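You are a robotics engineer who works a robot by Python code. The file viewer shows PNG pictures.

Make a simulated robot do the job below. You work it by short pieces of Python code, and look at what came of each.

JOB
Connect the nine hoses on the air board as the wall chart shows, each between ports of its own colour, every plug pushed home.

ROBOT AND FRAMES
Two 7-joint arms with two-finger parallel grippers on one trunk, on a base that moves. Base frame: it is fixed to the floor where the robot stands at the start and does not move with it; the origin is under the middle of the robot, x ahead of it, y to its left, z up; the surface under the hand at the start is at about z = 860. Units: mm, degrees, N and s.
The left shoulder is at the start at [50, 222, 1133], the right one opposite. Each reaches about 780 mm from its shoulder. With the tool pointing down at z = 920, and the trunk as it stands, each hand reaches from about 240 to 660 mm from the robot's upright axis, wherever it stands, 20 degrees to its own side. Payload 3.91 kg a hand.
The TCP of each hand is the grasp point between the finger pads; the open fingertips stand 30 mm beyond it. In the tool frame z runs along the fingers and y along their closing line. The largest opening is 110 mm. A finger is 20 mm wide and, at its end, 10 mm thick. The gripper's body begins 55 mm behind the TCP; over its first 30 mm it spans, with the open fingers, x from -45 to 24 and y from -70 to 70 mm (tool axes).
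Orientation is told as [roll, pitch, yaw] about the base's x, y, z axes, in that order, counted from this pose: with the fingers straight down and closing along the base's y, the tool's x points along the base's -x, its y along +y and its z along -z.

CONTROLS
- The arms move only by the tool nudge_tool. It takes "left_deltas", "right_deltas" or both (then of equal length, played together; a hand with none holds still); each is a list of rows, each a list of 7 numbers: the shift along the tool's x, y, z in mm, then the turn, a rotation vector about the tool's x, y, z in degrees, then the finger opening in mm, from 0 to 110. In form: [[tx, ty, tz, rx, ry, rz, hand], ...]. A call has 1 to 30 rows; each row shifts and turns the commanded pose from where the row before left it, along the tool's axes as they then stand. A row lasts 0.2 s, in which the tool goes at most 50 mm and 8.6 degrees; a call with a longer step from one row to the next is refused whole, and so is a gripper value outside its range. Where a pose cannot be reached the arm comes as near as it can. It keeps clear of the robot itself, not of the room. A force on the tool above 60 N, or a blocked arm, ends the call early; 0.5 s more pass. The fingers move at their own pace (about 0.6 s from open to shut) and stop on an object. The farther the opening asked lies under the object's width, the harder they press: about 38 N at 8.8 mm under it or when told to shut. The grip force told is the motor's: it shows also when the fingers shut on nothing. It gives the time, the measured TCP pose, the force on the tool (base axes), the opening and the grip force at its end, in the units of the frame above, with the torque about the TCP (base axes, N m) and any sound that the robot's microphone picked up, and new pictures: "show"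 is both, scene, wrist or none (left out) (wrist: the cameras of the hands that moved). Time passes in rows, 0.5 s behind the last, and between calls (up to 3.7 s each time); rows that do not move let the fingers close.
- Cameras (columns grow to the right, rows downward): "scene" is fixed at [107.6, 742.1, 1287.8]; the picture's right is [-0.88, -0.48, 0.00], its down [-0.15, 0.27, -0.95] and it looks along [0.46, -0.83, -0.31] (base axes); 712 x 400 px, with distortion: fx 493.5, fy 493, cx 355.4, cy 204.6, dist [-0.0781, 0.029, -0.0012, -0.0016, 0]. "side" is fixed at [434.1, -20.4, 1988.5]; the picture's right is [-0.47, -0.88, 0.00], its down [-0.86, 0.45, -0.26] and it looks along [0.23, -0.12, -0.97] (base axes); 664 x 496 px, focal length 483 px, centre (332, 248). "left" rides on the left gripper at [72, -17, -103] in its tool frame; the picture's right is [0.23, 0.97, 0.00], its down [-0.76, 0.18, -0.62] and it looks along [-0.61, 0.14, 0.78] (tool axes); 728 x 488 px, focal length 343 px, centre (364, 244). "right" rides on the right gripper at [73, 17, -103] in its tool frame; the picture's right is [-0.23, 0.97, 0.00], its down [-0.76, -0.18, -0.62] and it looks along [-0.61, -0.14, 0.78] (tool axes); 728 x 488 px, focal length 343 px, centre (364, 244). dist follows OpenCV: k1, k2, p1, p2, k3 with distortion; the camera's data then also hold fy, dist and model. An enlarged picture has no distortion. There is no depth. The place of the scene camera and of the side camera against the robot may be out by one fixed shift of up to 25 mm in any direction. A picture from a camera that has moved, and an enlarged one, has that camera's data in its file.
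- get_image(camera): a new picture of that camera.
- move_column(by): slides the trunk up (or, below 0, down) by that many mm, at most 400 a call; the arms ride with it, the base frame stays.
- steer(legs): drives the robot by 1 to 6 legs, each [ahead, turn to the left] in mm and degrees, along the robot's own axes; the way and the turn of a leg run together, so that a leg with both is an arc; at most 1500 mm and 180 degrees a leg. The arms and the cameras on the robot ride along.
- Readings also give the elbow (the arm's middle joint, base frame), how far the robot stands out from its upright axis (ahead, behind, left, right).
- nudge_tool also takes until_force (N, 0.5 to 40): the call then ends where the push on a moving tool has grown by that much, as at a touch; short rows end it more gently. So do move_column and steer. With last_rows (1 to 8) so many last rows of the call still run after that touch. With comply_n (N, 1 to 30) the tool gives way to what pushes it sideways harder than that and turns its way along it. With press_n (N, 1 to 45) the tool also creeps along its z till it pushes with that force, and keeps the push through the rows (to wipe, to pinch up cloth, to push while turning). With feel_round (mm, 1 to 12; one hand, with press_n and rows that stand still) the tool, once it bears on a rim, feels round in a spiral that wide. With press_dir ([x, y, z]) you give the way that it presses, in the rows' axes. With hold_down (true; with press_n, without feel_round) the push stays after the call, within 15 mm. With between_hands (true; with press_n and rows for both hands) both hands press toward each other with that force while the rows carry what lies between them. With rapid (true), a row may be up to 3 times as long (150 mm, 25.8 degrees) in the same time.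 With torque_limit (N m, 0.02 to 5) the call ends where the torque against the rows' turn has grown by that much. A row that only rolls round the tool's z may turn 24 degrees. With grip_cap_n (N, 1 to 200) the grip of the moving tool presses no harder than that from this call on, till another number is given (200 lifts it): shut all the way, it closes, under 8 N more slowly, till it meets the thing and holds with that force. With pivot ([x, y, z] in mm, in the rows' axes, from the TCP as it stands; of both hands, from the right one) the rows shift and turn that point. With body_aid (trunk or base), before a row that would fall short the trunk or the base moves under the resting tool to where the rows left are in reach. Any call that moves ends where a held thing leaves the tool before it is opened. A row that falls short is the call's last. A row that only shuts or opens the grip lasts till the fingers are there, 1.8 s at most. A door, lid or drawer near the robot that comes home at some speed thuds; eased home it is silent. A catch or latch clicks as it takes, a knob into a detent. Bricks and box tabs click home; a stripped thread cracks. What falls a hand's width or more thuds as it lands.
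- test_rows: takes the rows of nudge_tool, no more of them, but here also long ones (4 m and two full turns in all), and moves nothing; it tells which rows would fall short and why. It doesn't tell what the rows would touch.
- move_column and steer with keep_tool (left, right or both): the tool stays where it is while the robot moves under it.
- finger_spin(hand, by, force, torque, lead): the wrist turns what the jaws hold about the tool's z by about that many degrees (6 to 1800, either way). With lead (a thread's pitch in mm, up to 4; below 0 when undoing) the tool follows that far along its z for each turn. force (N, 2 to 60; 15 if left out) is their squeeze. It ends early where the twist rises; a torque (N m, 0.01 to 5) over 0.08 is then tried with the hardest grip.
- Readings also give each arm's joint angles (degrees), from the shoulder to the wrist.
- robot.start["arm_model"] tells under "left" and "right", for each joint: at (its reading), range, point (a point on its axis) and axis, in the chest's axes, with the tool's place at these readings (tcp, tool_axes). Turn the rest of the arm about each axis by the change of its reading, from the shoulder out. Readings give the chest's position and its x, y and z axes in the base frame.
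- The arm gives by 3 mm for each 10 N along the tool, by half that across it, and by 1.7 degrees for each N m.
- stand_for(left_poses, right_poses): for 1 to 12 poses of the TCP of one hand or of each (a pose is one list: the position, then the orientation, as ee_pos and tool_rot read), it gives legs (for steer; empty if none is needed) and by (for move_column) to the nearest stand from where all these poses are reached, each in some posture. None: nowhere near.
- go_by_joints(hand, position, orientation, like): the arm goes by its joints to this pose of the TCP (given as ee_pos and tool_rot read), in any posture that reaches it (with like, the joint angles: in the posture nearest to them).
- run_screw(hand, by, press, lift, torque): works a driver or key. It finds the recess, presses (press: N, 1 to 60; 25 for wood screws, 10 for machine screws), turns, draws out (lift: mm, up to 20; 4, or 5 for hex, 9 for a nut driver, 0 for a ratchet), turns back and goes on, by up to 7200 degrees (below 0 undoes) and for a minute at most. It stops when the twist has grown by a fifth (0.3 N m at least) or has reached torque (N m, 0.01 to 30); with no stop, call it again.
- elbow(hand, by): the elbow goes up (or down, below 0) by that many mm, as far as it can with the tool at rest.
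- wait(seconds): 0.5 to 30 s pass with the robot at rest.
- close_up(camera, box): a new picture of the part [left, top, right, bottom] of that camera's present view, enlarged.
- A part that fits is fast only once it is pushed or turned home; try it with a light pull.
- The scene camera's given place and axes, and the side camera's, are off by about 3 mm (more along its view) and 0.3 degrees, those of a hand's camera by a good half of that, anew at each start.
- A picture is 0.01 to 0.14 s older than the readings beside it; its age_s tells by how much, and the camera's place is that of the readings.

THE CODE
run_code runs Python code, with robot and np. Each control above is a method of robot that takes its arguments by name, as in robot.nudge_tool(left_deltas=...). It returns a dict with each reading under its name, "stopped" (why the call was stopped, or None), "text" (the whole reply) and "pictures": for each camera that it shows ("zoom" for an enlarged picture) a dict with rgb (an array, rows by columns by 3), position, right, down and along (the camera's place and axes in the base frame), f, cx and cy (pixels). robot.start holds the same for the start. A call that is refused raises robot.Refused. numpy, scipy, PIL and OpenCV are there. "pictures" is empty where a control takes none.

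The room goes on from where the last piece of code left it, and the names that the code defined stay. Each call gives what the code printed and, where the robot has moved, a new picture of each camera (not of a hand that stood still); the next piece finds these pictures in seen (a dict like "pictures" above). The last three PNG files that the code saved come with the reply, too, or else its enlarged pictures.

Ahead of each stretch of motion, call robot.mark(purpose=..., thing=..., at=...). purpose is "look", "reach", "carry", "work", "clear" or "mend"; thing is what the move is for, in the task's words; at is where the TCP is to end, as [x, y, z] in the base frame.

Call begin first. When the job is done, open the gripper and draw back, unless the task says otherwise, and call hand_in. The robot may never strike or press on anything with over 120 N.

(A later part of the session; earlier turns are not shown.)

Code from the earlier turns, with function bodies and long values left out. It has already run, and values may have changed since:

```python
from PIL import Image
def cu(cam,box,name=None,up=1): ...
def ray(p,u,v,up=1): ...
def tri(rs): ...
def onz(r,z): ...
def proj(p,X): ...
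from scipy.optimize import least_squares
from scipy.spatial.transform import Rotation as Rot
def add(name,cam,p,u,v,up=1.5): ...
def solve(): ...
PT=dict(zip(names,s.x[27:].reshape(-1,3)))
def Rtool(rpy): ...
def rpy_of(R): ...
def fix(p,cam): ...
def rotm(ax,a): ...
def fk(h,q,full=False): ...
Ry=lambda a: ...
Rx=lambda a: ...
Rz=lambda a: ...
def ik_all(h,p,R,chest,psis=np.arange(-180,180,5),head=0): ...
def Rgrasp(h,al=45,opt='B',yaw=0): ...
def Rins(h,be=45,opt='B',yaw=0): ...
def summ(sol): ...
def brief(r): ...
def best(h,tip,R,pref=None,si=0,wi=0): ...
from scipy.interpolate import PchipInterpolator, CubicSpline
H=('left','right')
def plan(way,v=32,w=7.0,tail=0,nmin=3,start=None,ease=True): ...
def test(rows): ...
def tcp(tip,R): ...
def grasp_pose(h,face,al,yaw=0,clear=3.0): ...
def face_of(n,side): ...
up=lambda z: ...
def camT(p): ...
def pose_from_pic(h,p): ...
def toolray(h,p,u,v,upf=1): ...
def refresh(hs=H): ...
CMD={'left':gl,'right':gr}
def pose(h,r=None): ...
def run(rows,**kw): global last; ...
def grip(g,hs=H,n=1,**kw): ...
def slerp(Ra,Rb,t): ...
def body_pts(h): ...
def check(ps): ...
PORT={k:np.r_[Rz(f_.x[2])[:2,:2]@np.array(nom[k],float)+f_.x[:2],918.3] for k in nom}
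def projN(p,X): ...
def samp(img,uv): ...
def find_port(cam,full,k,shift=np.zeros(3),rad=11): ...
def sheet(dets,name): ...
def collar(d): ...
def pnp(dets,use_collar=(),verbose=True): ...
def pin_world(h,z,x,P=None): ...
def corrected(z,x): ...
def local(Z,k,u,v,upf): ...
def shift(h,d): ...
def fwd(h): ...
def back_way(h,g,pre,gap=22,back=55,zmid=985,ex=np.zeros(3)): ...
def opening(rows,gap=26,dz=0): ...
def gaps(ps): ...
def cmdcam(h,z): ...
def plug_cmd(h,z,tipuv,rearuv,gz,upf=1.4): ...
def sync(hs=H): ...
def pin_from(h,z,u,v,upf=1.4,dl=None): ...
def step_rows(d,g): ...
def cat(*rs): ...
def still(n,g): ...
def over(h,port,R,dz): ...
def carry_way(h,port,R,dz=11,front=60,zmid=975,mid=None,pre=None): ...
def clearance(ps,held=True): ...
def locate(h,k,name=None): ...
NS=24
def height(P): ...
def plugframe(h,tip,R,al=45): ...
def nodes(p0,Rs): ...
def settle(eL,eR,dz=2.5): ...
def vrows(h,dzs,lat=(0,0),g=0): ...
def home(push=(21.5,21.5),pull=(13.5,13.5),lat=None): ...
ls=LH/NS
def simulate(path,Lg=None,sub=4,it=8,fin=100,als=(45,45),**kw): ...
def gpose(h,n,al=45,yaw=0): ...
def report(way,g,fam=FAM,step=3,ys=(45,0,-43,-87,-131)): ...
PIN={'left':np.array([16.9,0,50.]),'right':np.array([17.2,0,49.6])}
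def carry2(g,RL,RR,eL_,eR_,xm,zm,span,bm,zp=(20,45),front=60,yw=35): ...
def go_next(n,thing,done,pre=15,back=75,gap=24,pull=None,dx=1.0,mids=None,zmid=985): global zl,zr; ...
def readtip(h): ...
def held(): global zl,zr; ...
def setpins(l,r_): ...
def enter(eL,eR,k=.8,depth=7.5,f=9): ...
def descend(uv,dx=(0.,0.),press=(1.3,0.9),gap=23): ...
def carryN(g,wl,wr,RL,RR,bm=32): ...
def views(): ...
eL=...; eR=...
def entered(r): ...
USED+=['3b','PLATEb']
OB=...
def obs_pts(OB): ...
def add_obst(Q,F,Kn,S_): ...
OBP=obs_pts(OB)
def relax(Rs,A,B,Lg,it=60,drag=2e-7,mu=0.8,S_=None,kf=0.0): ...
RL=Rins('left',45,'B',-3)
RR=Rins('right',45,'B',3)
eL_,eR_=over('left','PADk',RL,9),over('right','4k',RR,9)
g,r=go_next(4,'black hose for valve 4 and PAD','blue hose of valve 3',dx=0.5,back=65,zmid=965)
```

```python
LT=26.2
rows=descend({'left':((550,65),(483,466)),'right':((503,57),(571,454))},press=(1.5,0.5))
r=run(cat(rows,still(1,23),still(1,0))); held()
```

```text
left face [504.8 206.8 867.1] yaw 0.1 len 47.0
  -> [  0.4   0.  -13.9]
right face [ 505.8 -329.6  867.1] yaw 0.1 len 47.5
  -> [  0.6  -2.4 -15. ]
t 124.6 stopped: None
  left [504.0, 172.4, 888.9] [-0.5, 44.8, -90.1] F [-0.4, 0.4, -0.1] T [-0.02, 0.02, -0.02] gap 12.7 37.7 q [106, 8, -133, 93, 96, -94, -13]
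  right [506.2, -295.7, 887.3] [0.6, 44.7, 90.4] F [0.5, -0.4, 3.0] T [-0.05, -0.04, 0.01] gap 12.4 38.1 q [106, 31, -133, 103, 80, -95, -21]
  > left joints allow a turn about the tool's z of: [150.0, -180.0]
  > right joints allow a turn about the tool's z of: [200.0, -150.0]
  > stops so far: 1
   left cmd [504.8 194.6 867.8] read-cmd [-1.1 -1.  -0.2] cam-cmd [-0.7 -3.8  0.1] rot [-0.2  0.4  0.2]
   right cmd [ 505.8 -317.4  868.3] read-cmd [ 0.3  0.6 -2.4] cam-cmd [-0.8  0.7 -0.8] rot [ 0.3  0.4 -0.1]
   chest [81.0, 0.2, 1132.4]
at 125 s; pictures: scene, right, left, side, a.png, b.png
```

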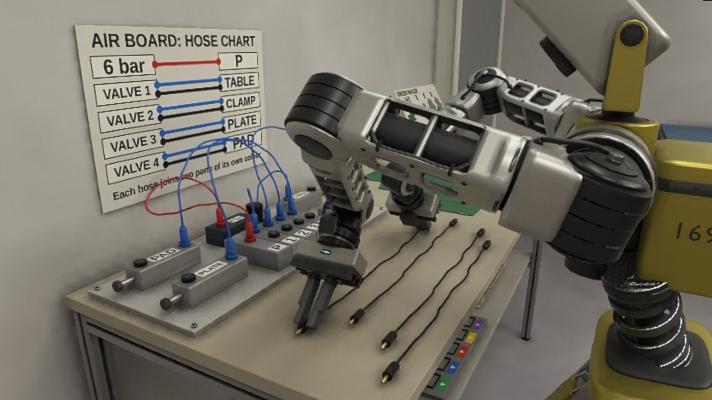

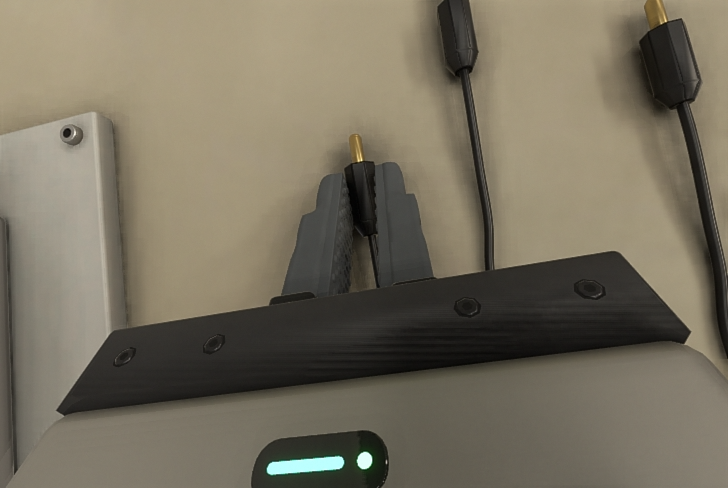

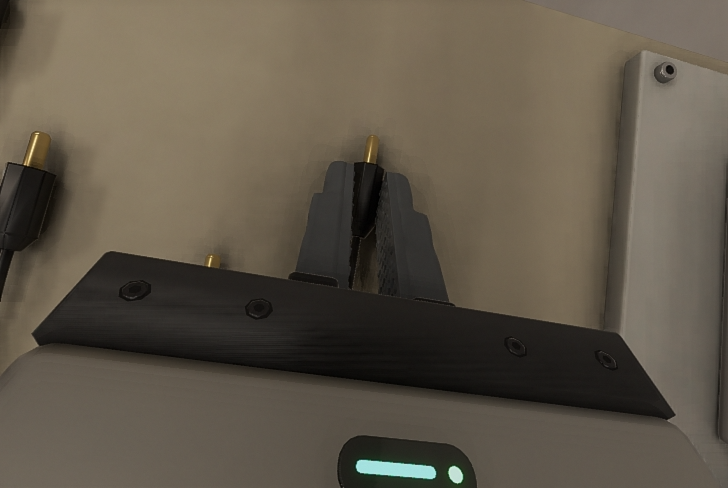

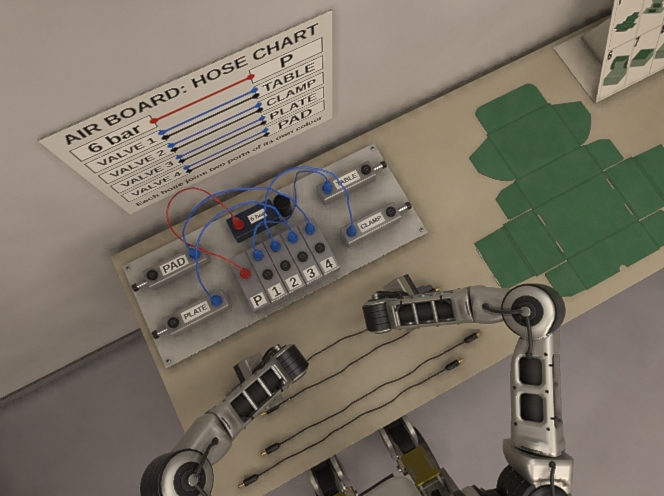

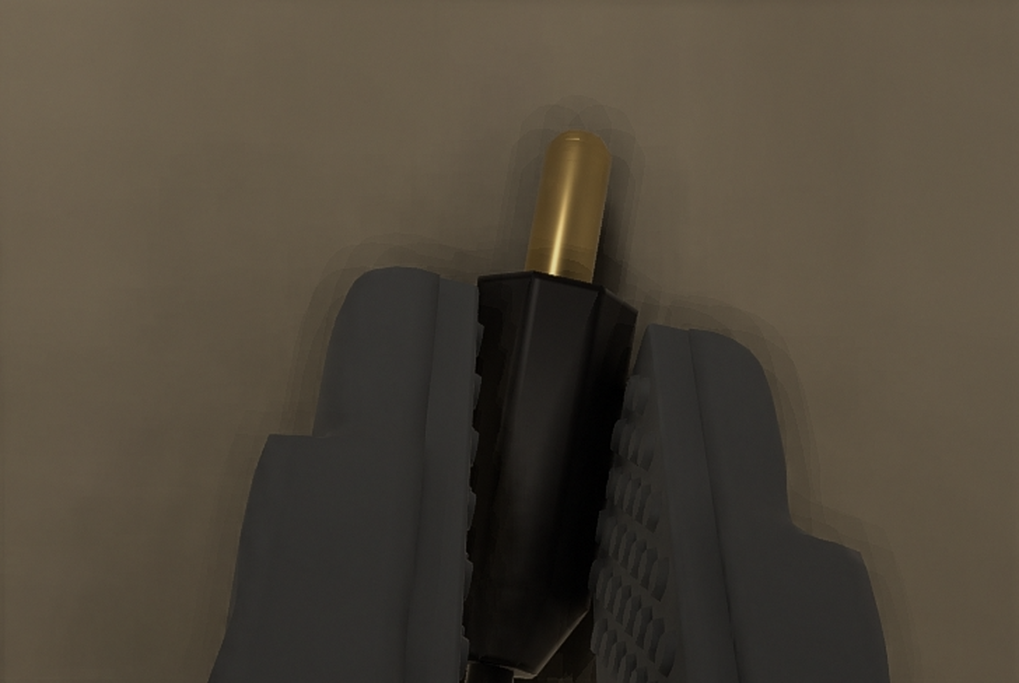

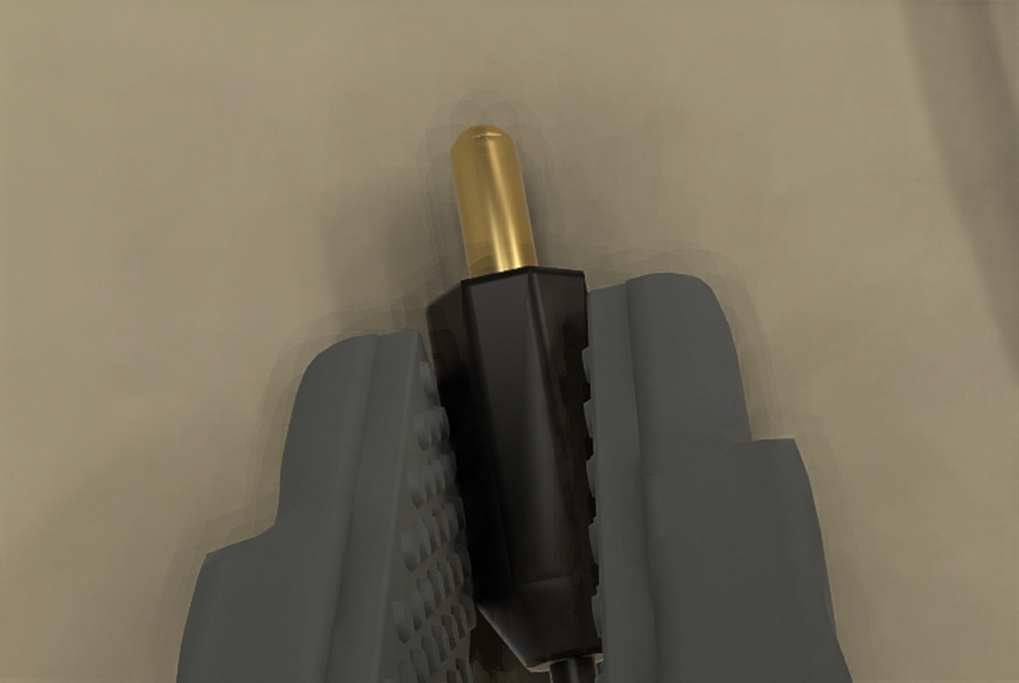

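```python
setpins((579,130),(482,124))
OFF={'left':np.array([-2.4,1.8,-1.8]),'right':np.array([-3.6,1.0,-4.2])}
RL=Rins('left',45,'B',-3); RR=Rins('right',45,'B',3)
eL_,eR_=over('left','PADk',RL,9),over('right','4k',RR,9)
way=carryN(dict(CMD),[(600,195,1030),(745,228,1025),eL_],[(555,-175,1030),(640,-130,1025),eR_],RL,RR)
rows,ps=plan(way,w=7.6); clearance(ps); check(ps); t_=test(rows)
if 'every row' in t_['text']:
    robot.mark(purpose='carry',thing='black hose to valve 4 and PAD',at=tcp(eL_,RL)); r=run(rows); views()
    eL,ZL=locate('left','PADk','a.png'); eR,ZR=locate('right','4k','b.png')
```

```text
left [16.9 -0.1 50. ] 26.13
right [18.   0.  50.4] 27.17
least clearance of the hand bodies (51, 'left', 0, [483.0, 99.0, 910.0])
hand-hand min 89 ; span [505, 493, 484, 473, 461, 447, 433, 419, 405, 392, 381, 372, 366, 365, 367, 370, 375, 378, 381, 381, 380]
TEST 21 rows: every row is in reach
t 129.3 stopped: None
  left [806.3, 229.6, 975.2] [-0.3, -44.7, -2.7] F [0.9, 0.3, 0.3] T [-0.01, 0.01, 0.0] gap 12.7 38.1 q [100, 25, -118, 52, 88, -37, 34]
  right [691.2, -134.8, 978.1] [1.2, -44.2, 2.6] F [0.2, 0.4, -0.4] T [0.03, 0.03, 0.02] gap 12.4 38.2 q [105, 32, -114, 92, 59, -52, 74]
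  > left joints allow a turn about the tool's z of: [200.0, -140.0]
  > right joints allow a turn about the tool's z of: [170.0, -260.0]
  > stops so far: 1
   left cmd [829.4 229.1 955.2] read-cmd [-2.  -0.6 -1.4] cam-cmd [-1.9  0.  -1. ] rot [-0.2  0.3  0.1]
   right cmd [ 710.7 -132.3  958.7] read-cmd [ 1.4 -0.9 -2.1] cam-cmd [ 2.  -2.1 -1.7] rot [0.8 0.8 0.4]
   chest [79.4, -0.1, 1130.1]
   pnp dx [-5.04, 0.86, 1.17, 0.01, 0.01, 0.02] sd [0.83, 0.6, 0.66] n 1 cost 2.0 [('PADk', np.float64(23.94))]
left PADk pin-port [-4.66, -1.01, 11.03] used ['PADk'] true-cmd [-7.   0.8  0.2] tilt [-0.1 -0.1]
   pnp dx [-3.93, 2.06, -0.61, -0.14, 0.13, -0.28] sd [0.2, 0.19, 0.38] n 5 cost 3.2 []
right 4k pin-port [1.11, -1.61, 10.52] used ['TABLEk', '1k', '2k', '3k', '4k'] true-cmd [-2.1 -0.9 -2.7] tilt [-0.8  0.6]
at 129 s; pictures: scene, right, left, side, c.png, a.png, b.png
```

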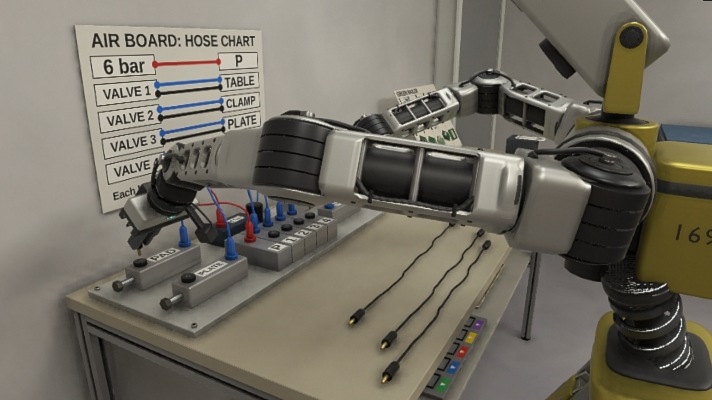

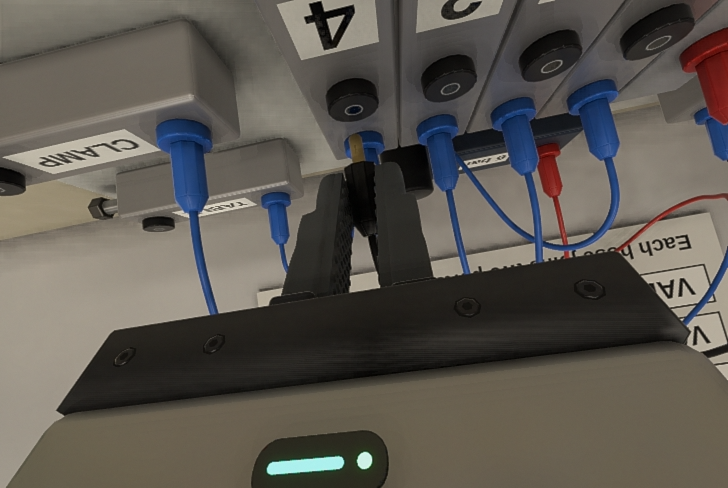

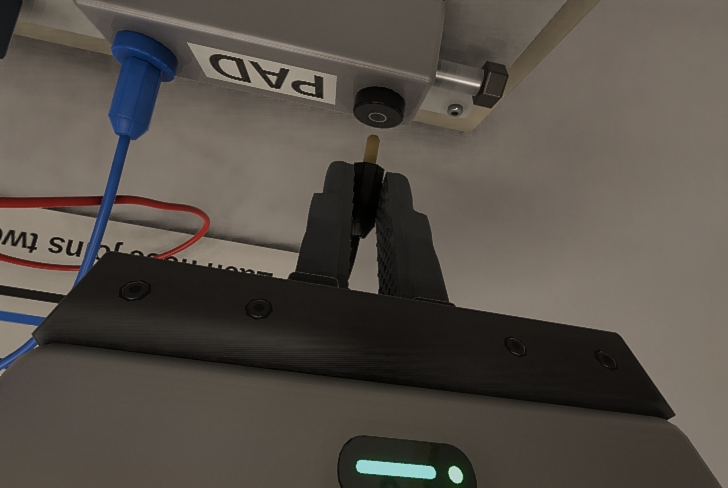

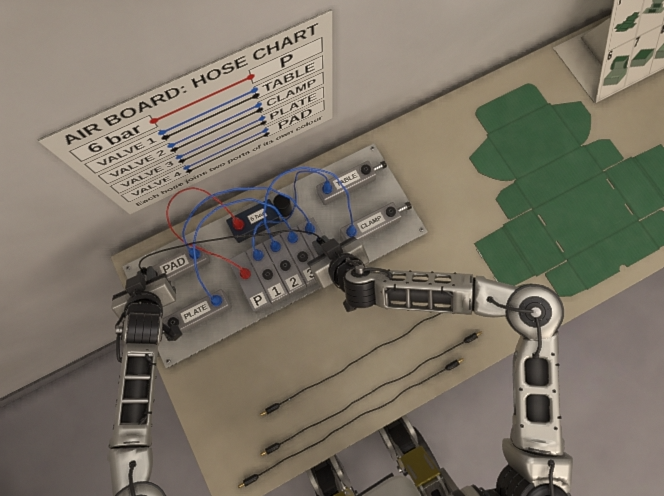

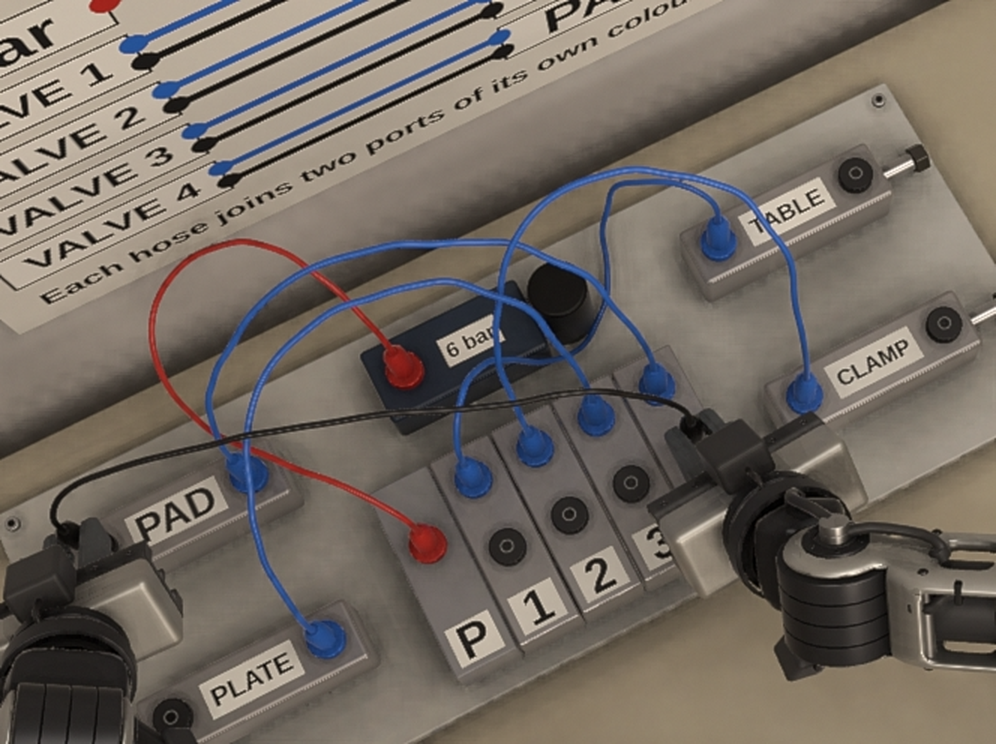

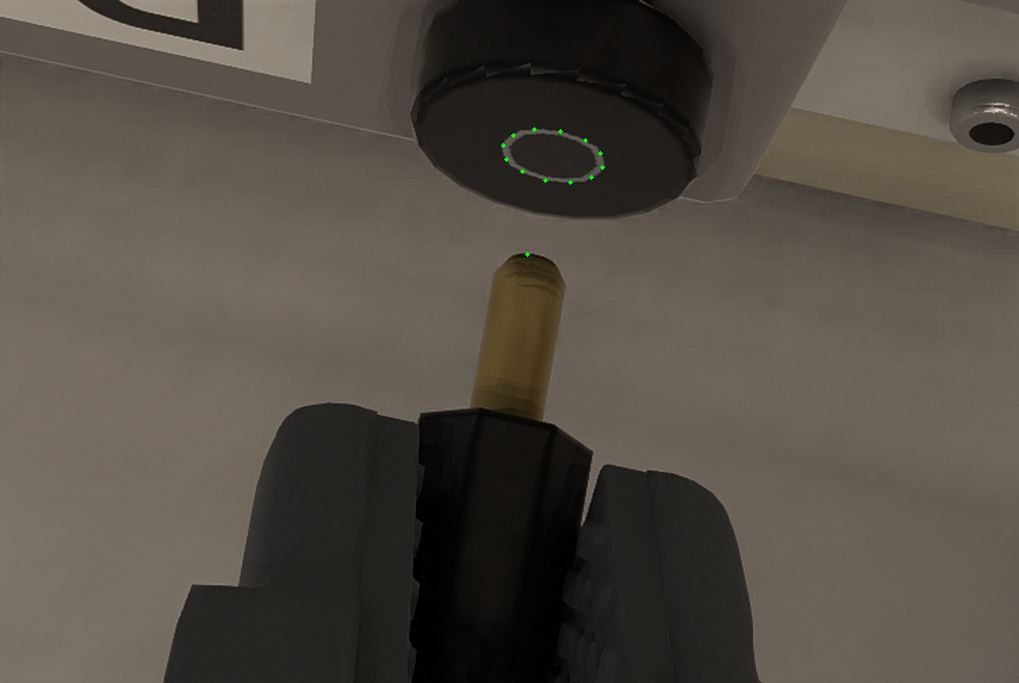

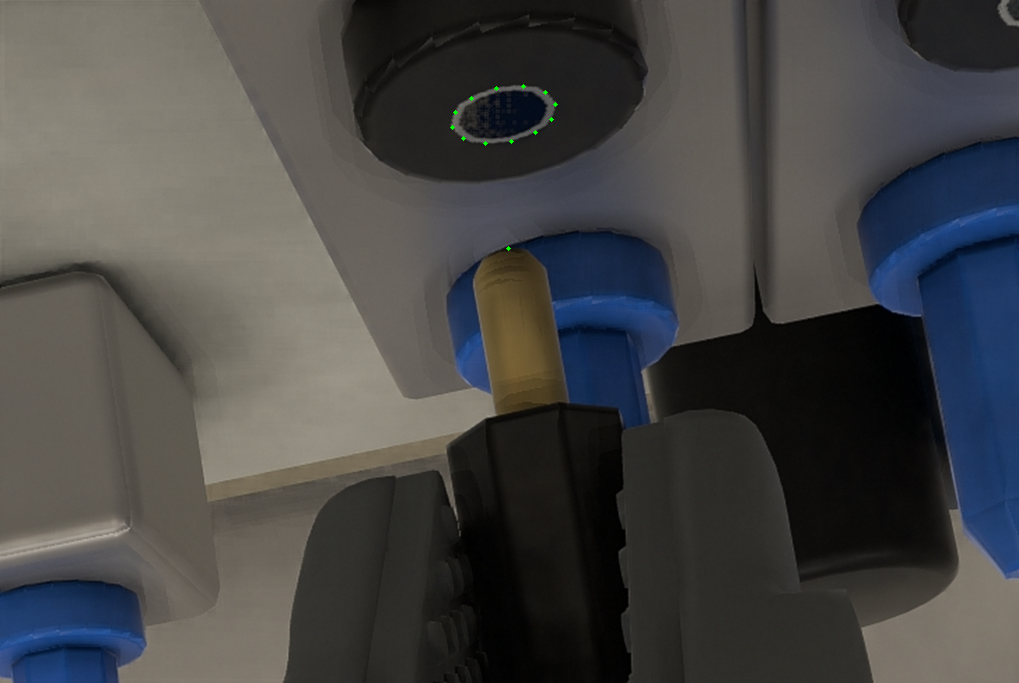

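```python
s=robot.get_image(camera='scene')['pictures']['scene']
Image.fromarray(s['rgb']).resize((1424,800),Image.LANCZOS).save('c.png')
zs=cu('scene',[110,215,180,285],'a.png',1.5)
zl=cu('left',[310,90,430,210],'b.png',1.4)
print(zs['rgb'].shape, {k:v for k,v in zs.items() if k!='rgb'})
print(PIN, OFF)
```

```text
(398, 712, 3) {'position': array([ 107.6,  742.1, 1287.8]), 'right': array([-0.9, -0.5,  0. ]), 'down': array([-0.1,  0.3, -1. ]), 'along': array([ 0.5, -0.8, -0.3]), 'f': 2739.8, 'cx': 1540.4, 'cy': -58.9, 'age_s': 0.088}
{'left': array([16.9, -0.1, 50. ]), 'right': array([18. ,  0. , 50.4])} {'left': array([-2.4,  1.8, -1.8]), 'right': array([-3.6,  1. , -4.2])}
at 129 s; pictures: c.png, a.png, b.png
```

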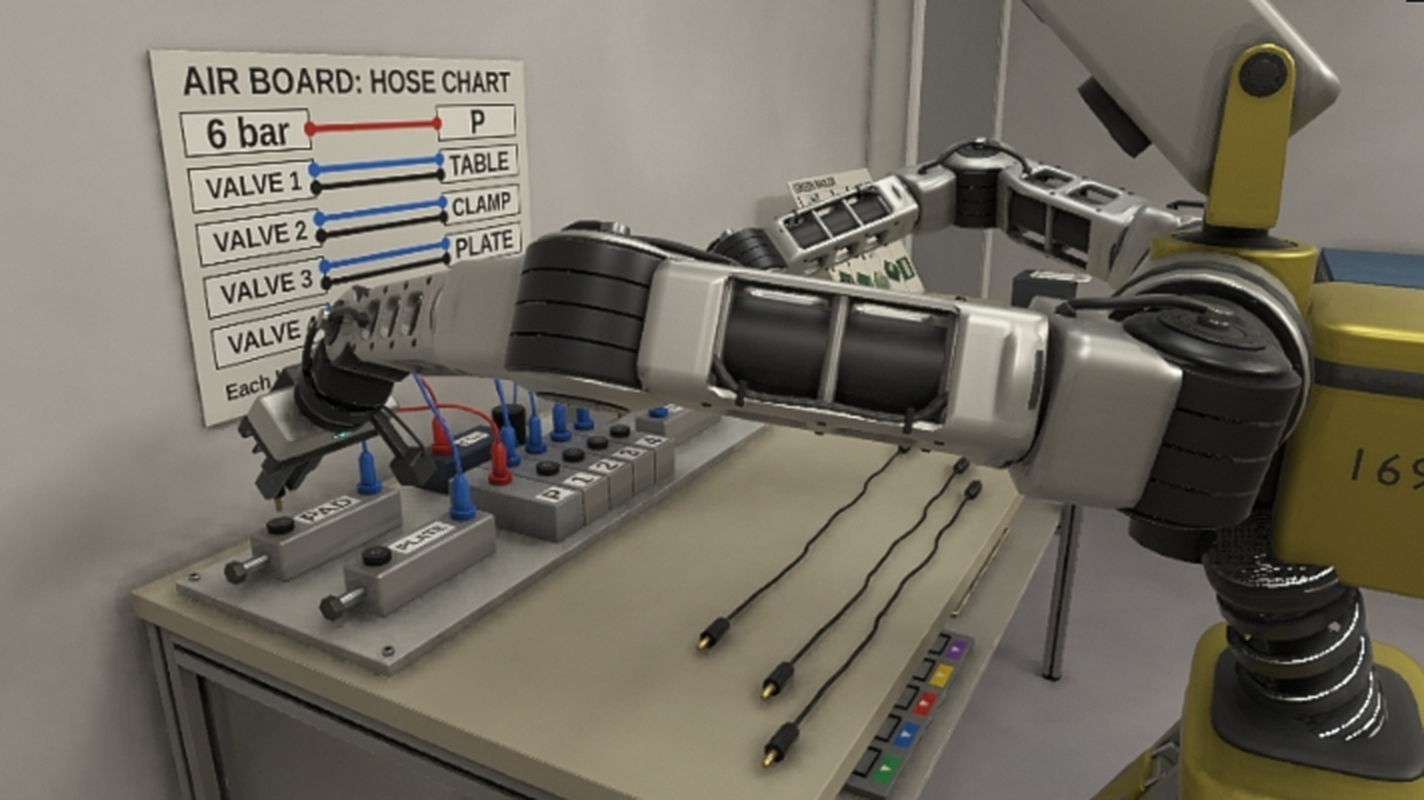

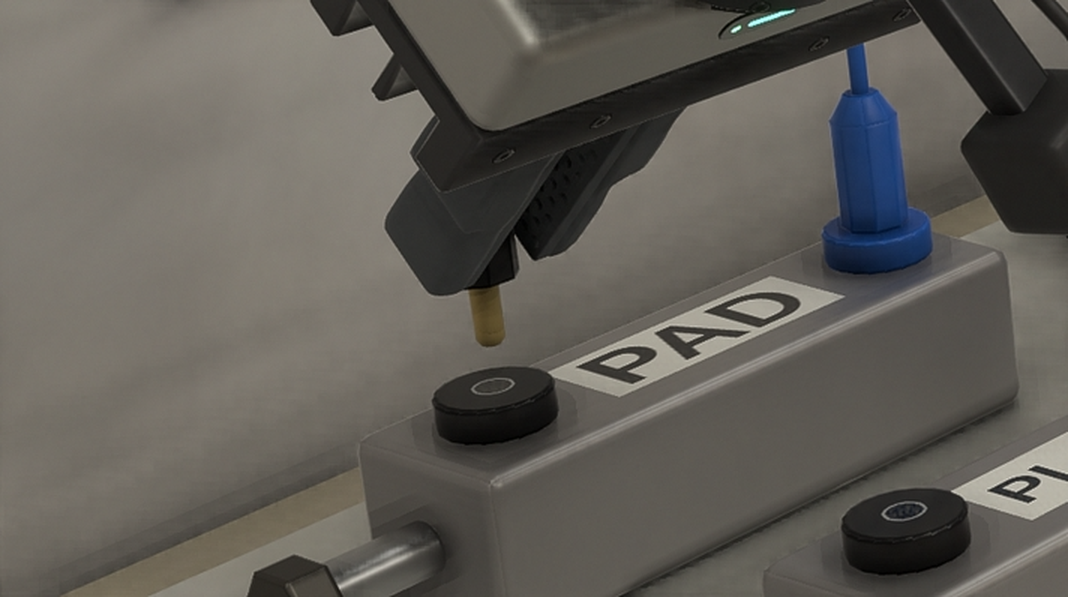

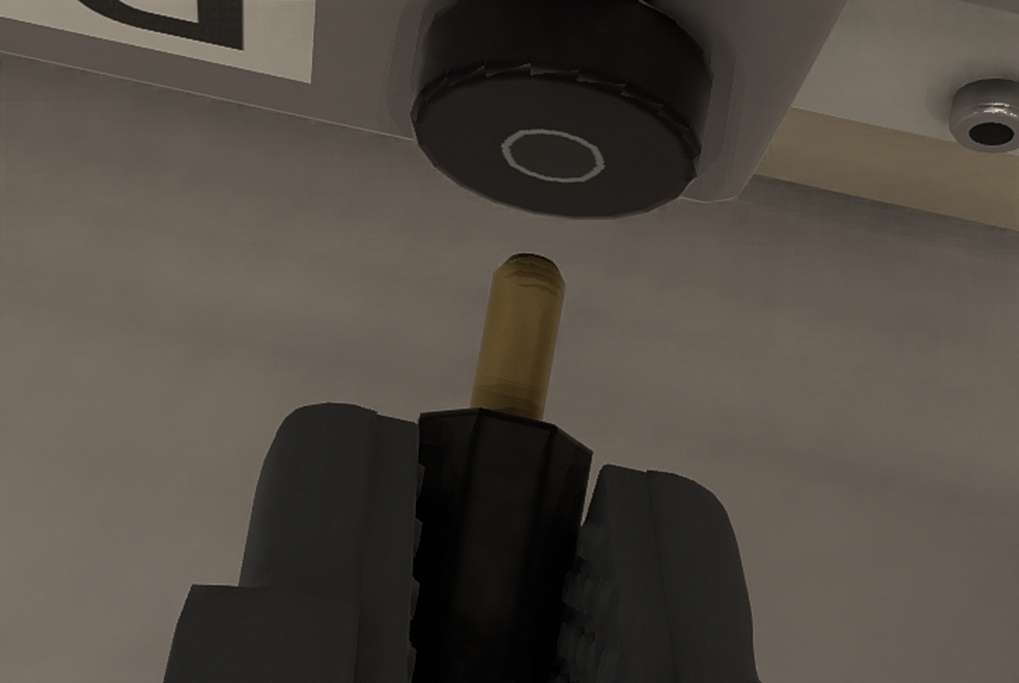

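```python
def rel_tri(obs,port):
    # obs: list of (pic, pin px, port px); returns pin-port
    def res(e):
        r=[]
        for z,pp,qq in obs:
            d=np.linalg.norm(PORT[port]-z['position'])/z['f']
            r+=list(((projN(z,PORT[port]+e)-projN(z,PORT[port]))-(np.array(pp)-np.array(qq)))*d)
        return np.array(r)
    s=least_squares(res,np.zeros(3)); return s.x,s.fun
print(projN(zs,PORT['PADk'])*1.5, projN(zs,PORT['PADk']+up(11))*1.5, projN(zs,PORT['PADk']+eL)*1.5)
t,R=pose_from_pic('left',zl); pp=projN(zl,t+R@PIN['left']); print(pp*1.4, projN(zl,PORT['PADk'])*1.4)
print(rel_tri([(zs,np.array([490.5,342.5])/1.5,np.array([493,386])/1.5),(zl,pp,np.array([553,155])/1.4)],'PADk'))
```

```text
[485.3 425. ] [478.2 377.3] [497.2 379.9]
[527.8 254.9] [571.7 142.1]
(array([-0.4, -0.7,  9.4]), array([ 0.2,  0.5, -0.1,  0.5]))
at 129 s; pictures: none, as the robot has not moved
```

```python
eL=np.array([-0.6,-0.7,9.5])
robot.mark(purpose='work',thing='black hose: plugs into PAD and valve 4',at=(tcp('left')-up(25)).round().tolist())
r=enter(eL,eR,k=.78)
print(entered(r))
if entered(r): r=home((22,22),(15.5,16))
views()
```

```text
Traceback (most recent call last):
  File "code85", line 2, in <module>
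    robot.mark(purpose='work',thing='black hose: plugs into PAD and valve 4',at=(tcp('left')-up(25)).round().tolist())
                                                                                 ~~~^^^^^^^^
TypeError: tcp() missing 1 required positional argument: 'R'
at 129 s; pictures: none, as the robot has not moved
```

```python
robot.mark(purpose='work',thing='black hose: plugs into PAD and valve 4',at=(tcp(*CMD['left'])-up(25)).round().tolist())
r=enter(eL,eR,k=.78)
print(entered(r))
if entered(r): r=home((22,22),(15.5,16))
views()
```

```text
t 131.3 stopped: None
  left [807.8, 230.6, 960.6] [-0.5, -44.8, -2.5] F [-1.4, -0.2, 3.7] T [-0.04, -0.01, -0.05] gap 12.7 37.8 q [98, 24, -118, 51, 87, -35, 35]
  right [689.8, -133.3, 961.1] [1.1, -44.8, 2.4] F [2.8, -0.4, 3.7] T [0.01, -0.2, -0.03] gap 12.3 37.6 q [103, 31, -115, 92, 55, -51, 77]
  > left joints allow a turn about the tool's z of: [200.0, -140.0]
  > right joints allow a turn about the tool's z of: [170.0, -270.0]
  > stops so far: 1
   left cmd [829.9 229.6 938.2] read-cmd [-1.  -0.2  1.1] cam-cmd [-0.3 -0.6  2.4] rot [-0.3  0.2  0.1]
   right cmd [ 709.8 -131.1  940.6] read-cmd [ 1.1 -0.8 -0.8] cam-cmd [ 1.  -1.8  0.5] rot [0.8 0.2 0.2]
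   chest [80.0, 0.2, 1132.2]
mean [-1.18, -0.98, 3.32] [3.06, -0.12, 3.55]
True
t 134.2 stopped: None
  left [808.0, 231.3, 950.5] [-0.5, -44.7, -2.6] F [2.6, -1.6, -2.6] T [-0.06, -0.11, -0.03] gap 12.7 38.0 q [96, 24, -117, 51, 86, -34, 35]
  right [689.6, -134.4, 952.0] [0.9, -44.1, 2.5] F [-0.6, 0.1, -4.6] T [0.01, 0.01, 0.03] gap 12.3 38.3 q [102, 31, -114, 92, 54, -51, 77]
  > left joints allow a turn about the tool's z of: [200.0, -130.0]
  > right joints allow a turn about the tool's z of: [170.0, -270.0]
  > heard: snap, snap
  > stops so far: 1
   left cmd [829.6 229.4 931.7] read-cmd [-0.6  0.6 -2.6] cam-cmd [-0.9 -0.5 -2.6] rot [-0.3  0.3  0. ]
   right cmd [ 710.4 -131.1  934.6] read-cmd [-0.  -1.9 -4.2] cam-cmd [-0.8 -1.4 -3.5] rot [0.6 0.9 0.1]
   chest [80.4, -0.3, 1131.2]
mean [2.08, -1.69, -2.2] [-0.12, 0.43, -3.8]
at 134 s; pictures: scene, right, left, side, a.png, b.png, c.png
```

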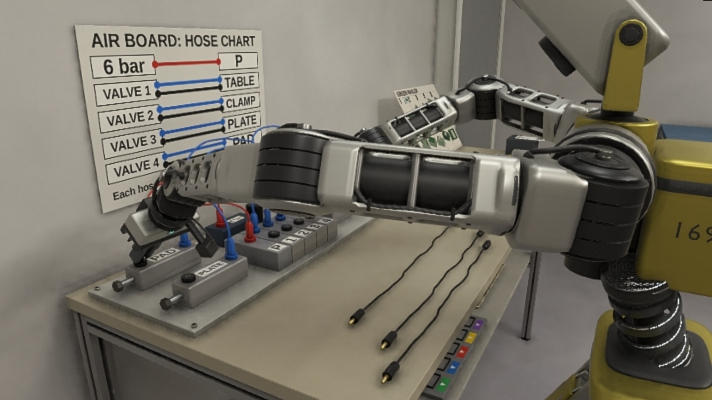

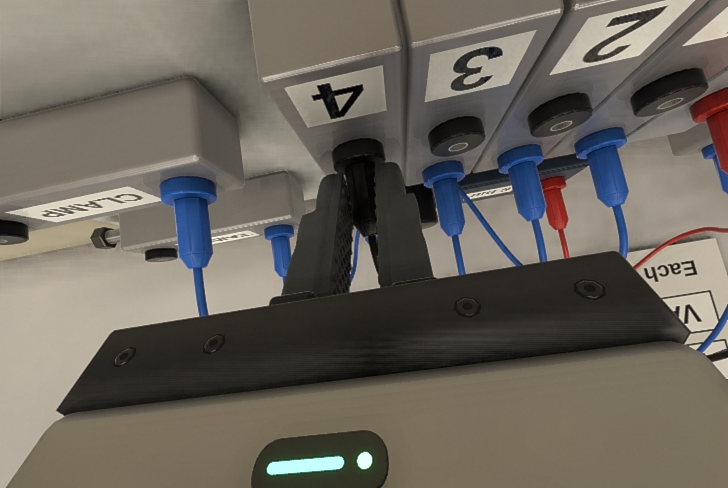

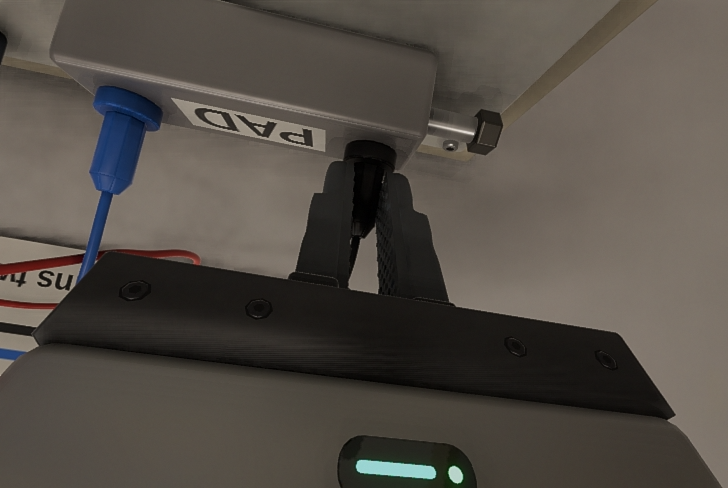

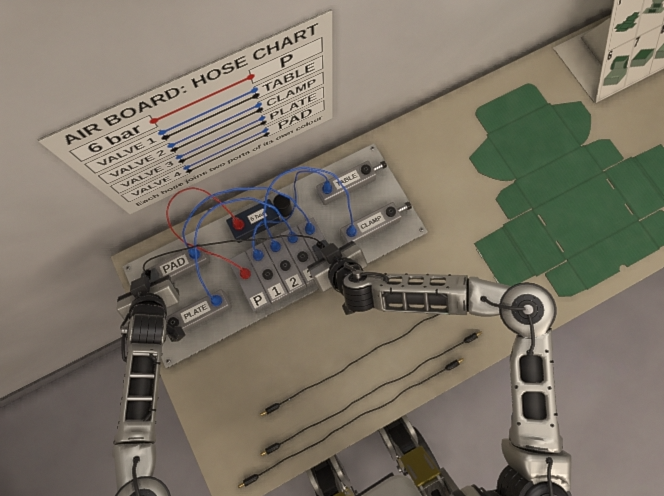

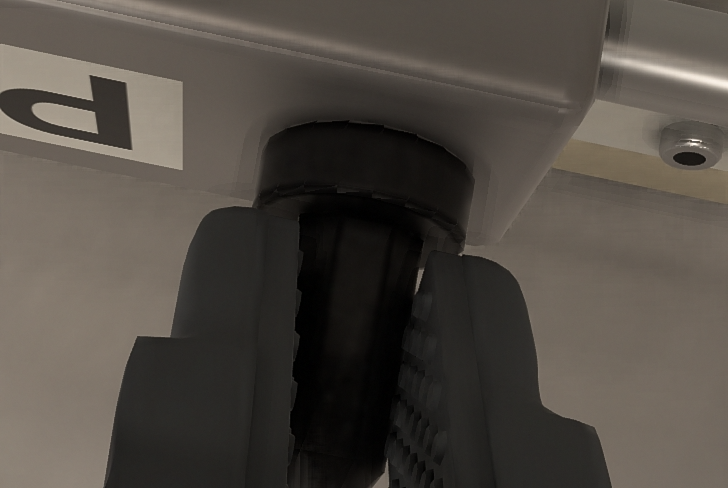

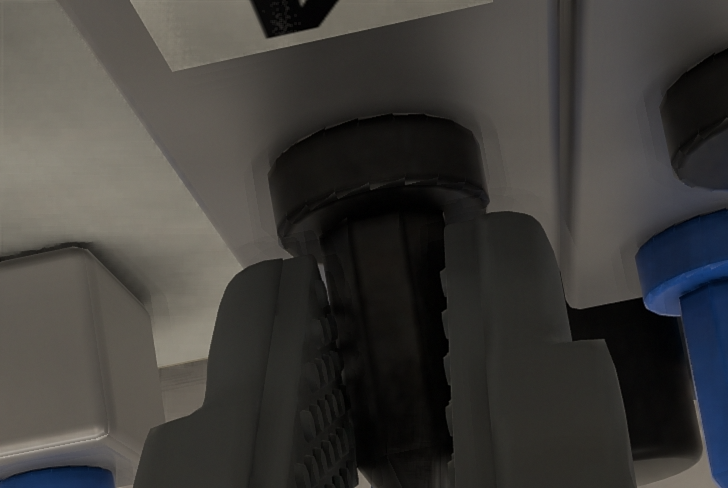

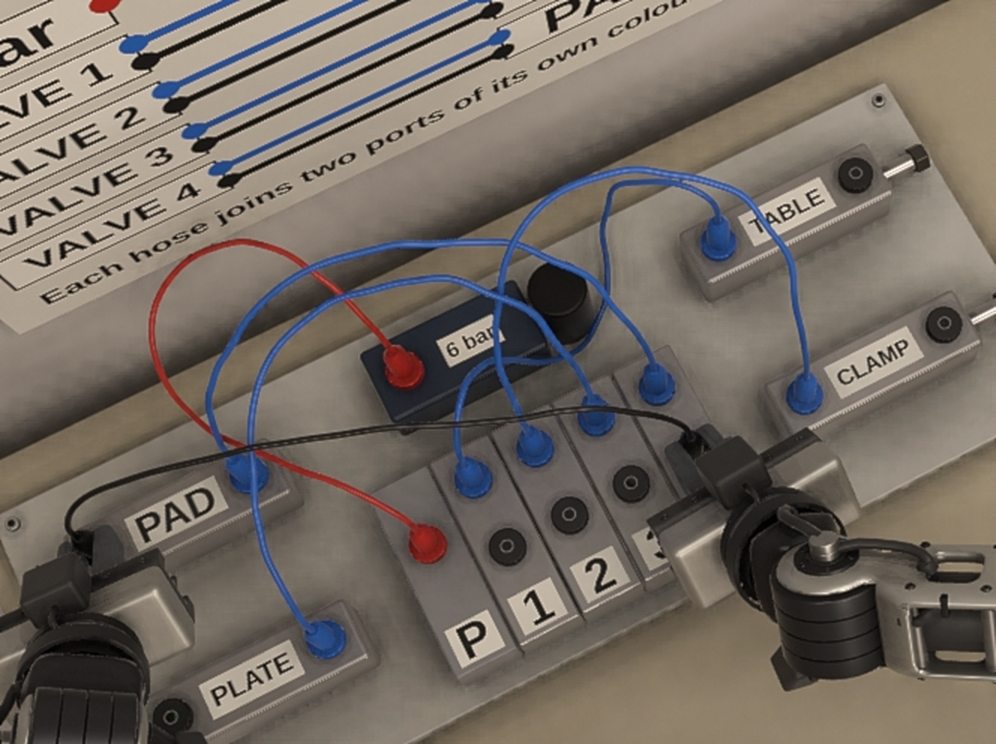

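```python
USED+=['4k','PADk']
print(PT); print(USED)
```

```text
{'1b': array([759. ,   0.8, 918.3]), '1k': array([709. ,   0.9, 918.4]), '2b': array([758.8, -43.2, 918.3]), '2k': array([708.9, -43.2, 918.3]), '3b': array([758.8, -87.2, 918.4]), '3k': array([709. , -87.2, 918.3]), '4b': array([ 758.8, -131.3,  918.4]), '4k': array([ 708.7, -131.2,  918.2]), '6bar': array([845.7,   8.7, 918.4]), 'CLAMPb': array([ 708.8, -213. ,  918.3]), 'CLAMPk': array([ 708.7, -317.2,  918.3]), 'Lr1': array([609.3, 213.3, 866.2]), 'Lr2': array([577.5, 192.1, 866.1]), 'Lr3': array([535. , 206.6, 866.2]), 'Lr4': array([502.9, 170.8, 865.8]), 'Lr5': array([470.5, 216. , 866.4]), 'Lr6': array([446.2, 105.1, 866.4]), 'Lr7': array([408. , 176.5, 866.6]), 'Lr8': array([372.8, 141.1, 866.6]), 'Lr9': array([338.6, 209.5, 866.5]), 'Lt1': array([610.8, 260.6, 864.7]), 'Lt2': array([579.9, 240.4, 864.6]), 'Lt3': array([536.5, 254.9, 864.5]), 'Lt4': array([504.4, 218.9, 864.3]), 'Lt5': array([471.3, 264.5, 864.2]), 'Lt6': array([447.6, 152.8, 864.2]), 'Lt7': array([409.9, 225.1, 864.3]), 'Lt8': array([374.6, 189. , 864.1]), 'Lt9': array([339.9, 258. , 864.4]), 'P': array([734. ,  44.9, 918.2]), 'PADb': array([829.1, 126.4, 918.3]), 'PADk': array([828.9, 230.6, 918.3]), 'PLATEb': array([709.1, 126.6, 918.4]), 'PLATEk': array([709.4, 230.5, 918.2]), 'Rr1': array([ 619.5, -251.9,  865.4]), 'Rr2': array([ 566.5, -272.2,  865.5]), 'Rr3': array([ 536. , -257.8,  865.2]), 'Rr4': array([ 504.1, -294. ,  865.2]), 'Rr5': array([ 473.3, -248.6,  865.1]), 'Rr6': array([ 451. , -359.4,  865.1]), 'Rr7': array([ 403.1, -287.9,  865.1]), 'Rr8': array([ 372.6, -323.4,  865.1]), 'Rr9': array([ 341.2, -255.1,  865. ]), 'Rt1': array([ 620. , -299. ,  865.4]), 'Rt2': array([ 565.4, -319.4,  865.3]), 'Rt3': array([ 535.3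, -305.5,  865.5]), 'Rt4': array([ 503. , -340.9,  865.6]), 'Rt5': array([ 472.7, -296.2,  865.7]), 'Rt6': array([ 451. , -406.7,  865.3]), 'Rt7': array([ 402. , -335. ,  865.3]), 'Rt8': array([ 372.4, -370.9,  865.4]), 'Rt9': array([ 341.4, -302.5,  865.3]), 'TABLEb': array([ 828.5, -213.3,  918.2]), 'TABLEk': array([ 828.6, -317.1,  918.3])}
['P', '6bar', '1b', 'TABLEb', '4b', 'PADb', '2b', 'CLAMPb', '3b', 'PLATEb', '4k', 'PADk']
at 134 s; pictures: none, as the robot has not moved
```

```python
g,r=go_next(6,'black hose (valve 1 - TABLE)','black hose (valve 4 - PAD)',dx=0.5,back=70,zmid=975,mids={'left':[600,200,985]})
```

```text
least clearance of the hand bodies (51, 'left', 20, [473.0, 37.0, 910.0])
gaps 82
TEST 22 rows: every row is in reach
t 139.7 stopped: None
  left [446.6, 104.2, 905.7] [-0.4, 44.9, -90.0] F [0.5, -0.9, -0.4] T [0.01, 0.0, -0.02] gap 23.4 0.0 q [108, -1, -127, 98, 105, -97, -2]
  right [452.0, -360.6, 902.9] [1.4, 44.4, 90.9] F [0.3, -0.8, 0.1] T [0.02, -0.03, -0.03] gap 24.2 0.1 q [111, 49, -135, 118, 71, -99, -23]
  > left joints allow a turn about the tool's z of: [170.0, -180.0]
  > right joints allow a turn about the tool's z of: [200.0, -150.0]
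  > stops so far: 1
   left cmd [447.6 128.5 881.7] read-cmd [-1.2 -3.1  2.8] cam-cmd [-1.1 -3.6  1.1] rot [-0.1  0.3  0.3]
   right cmd [ 452.9 -380.8  883.4] read-cmd [-1.3 -0.7 -1.9] cam-cmd [-0.4 -0.2 -1.8] rot [ 0.6  1.  -0.1]
   chest [80.1, -0.9, 1132.7]
at 140 s; pictures: scene, right, left, side, a.png, b.png, c.png
```

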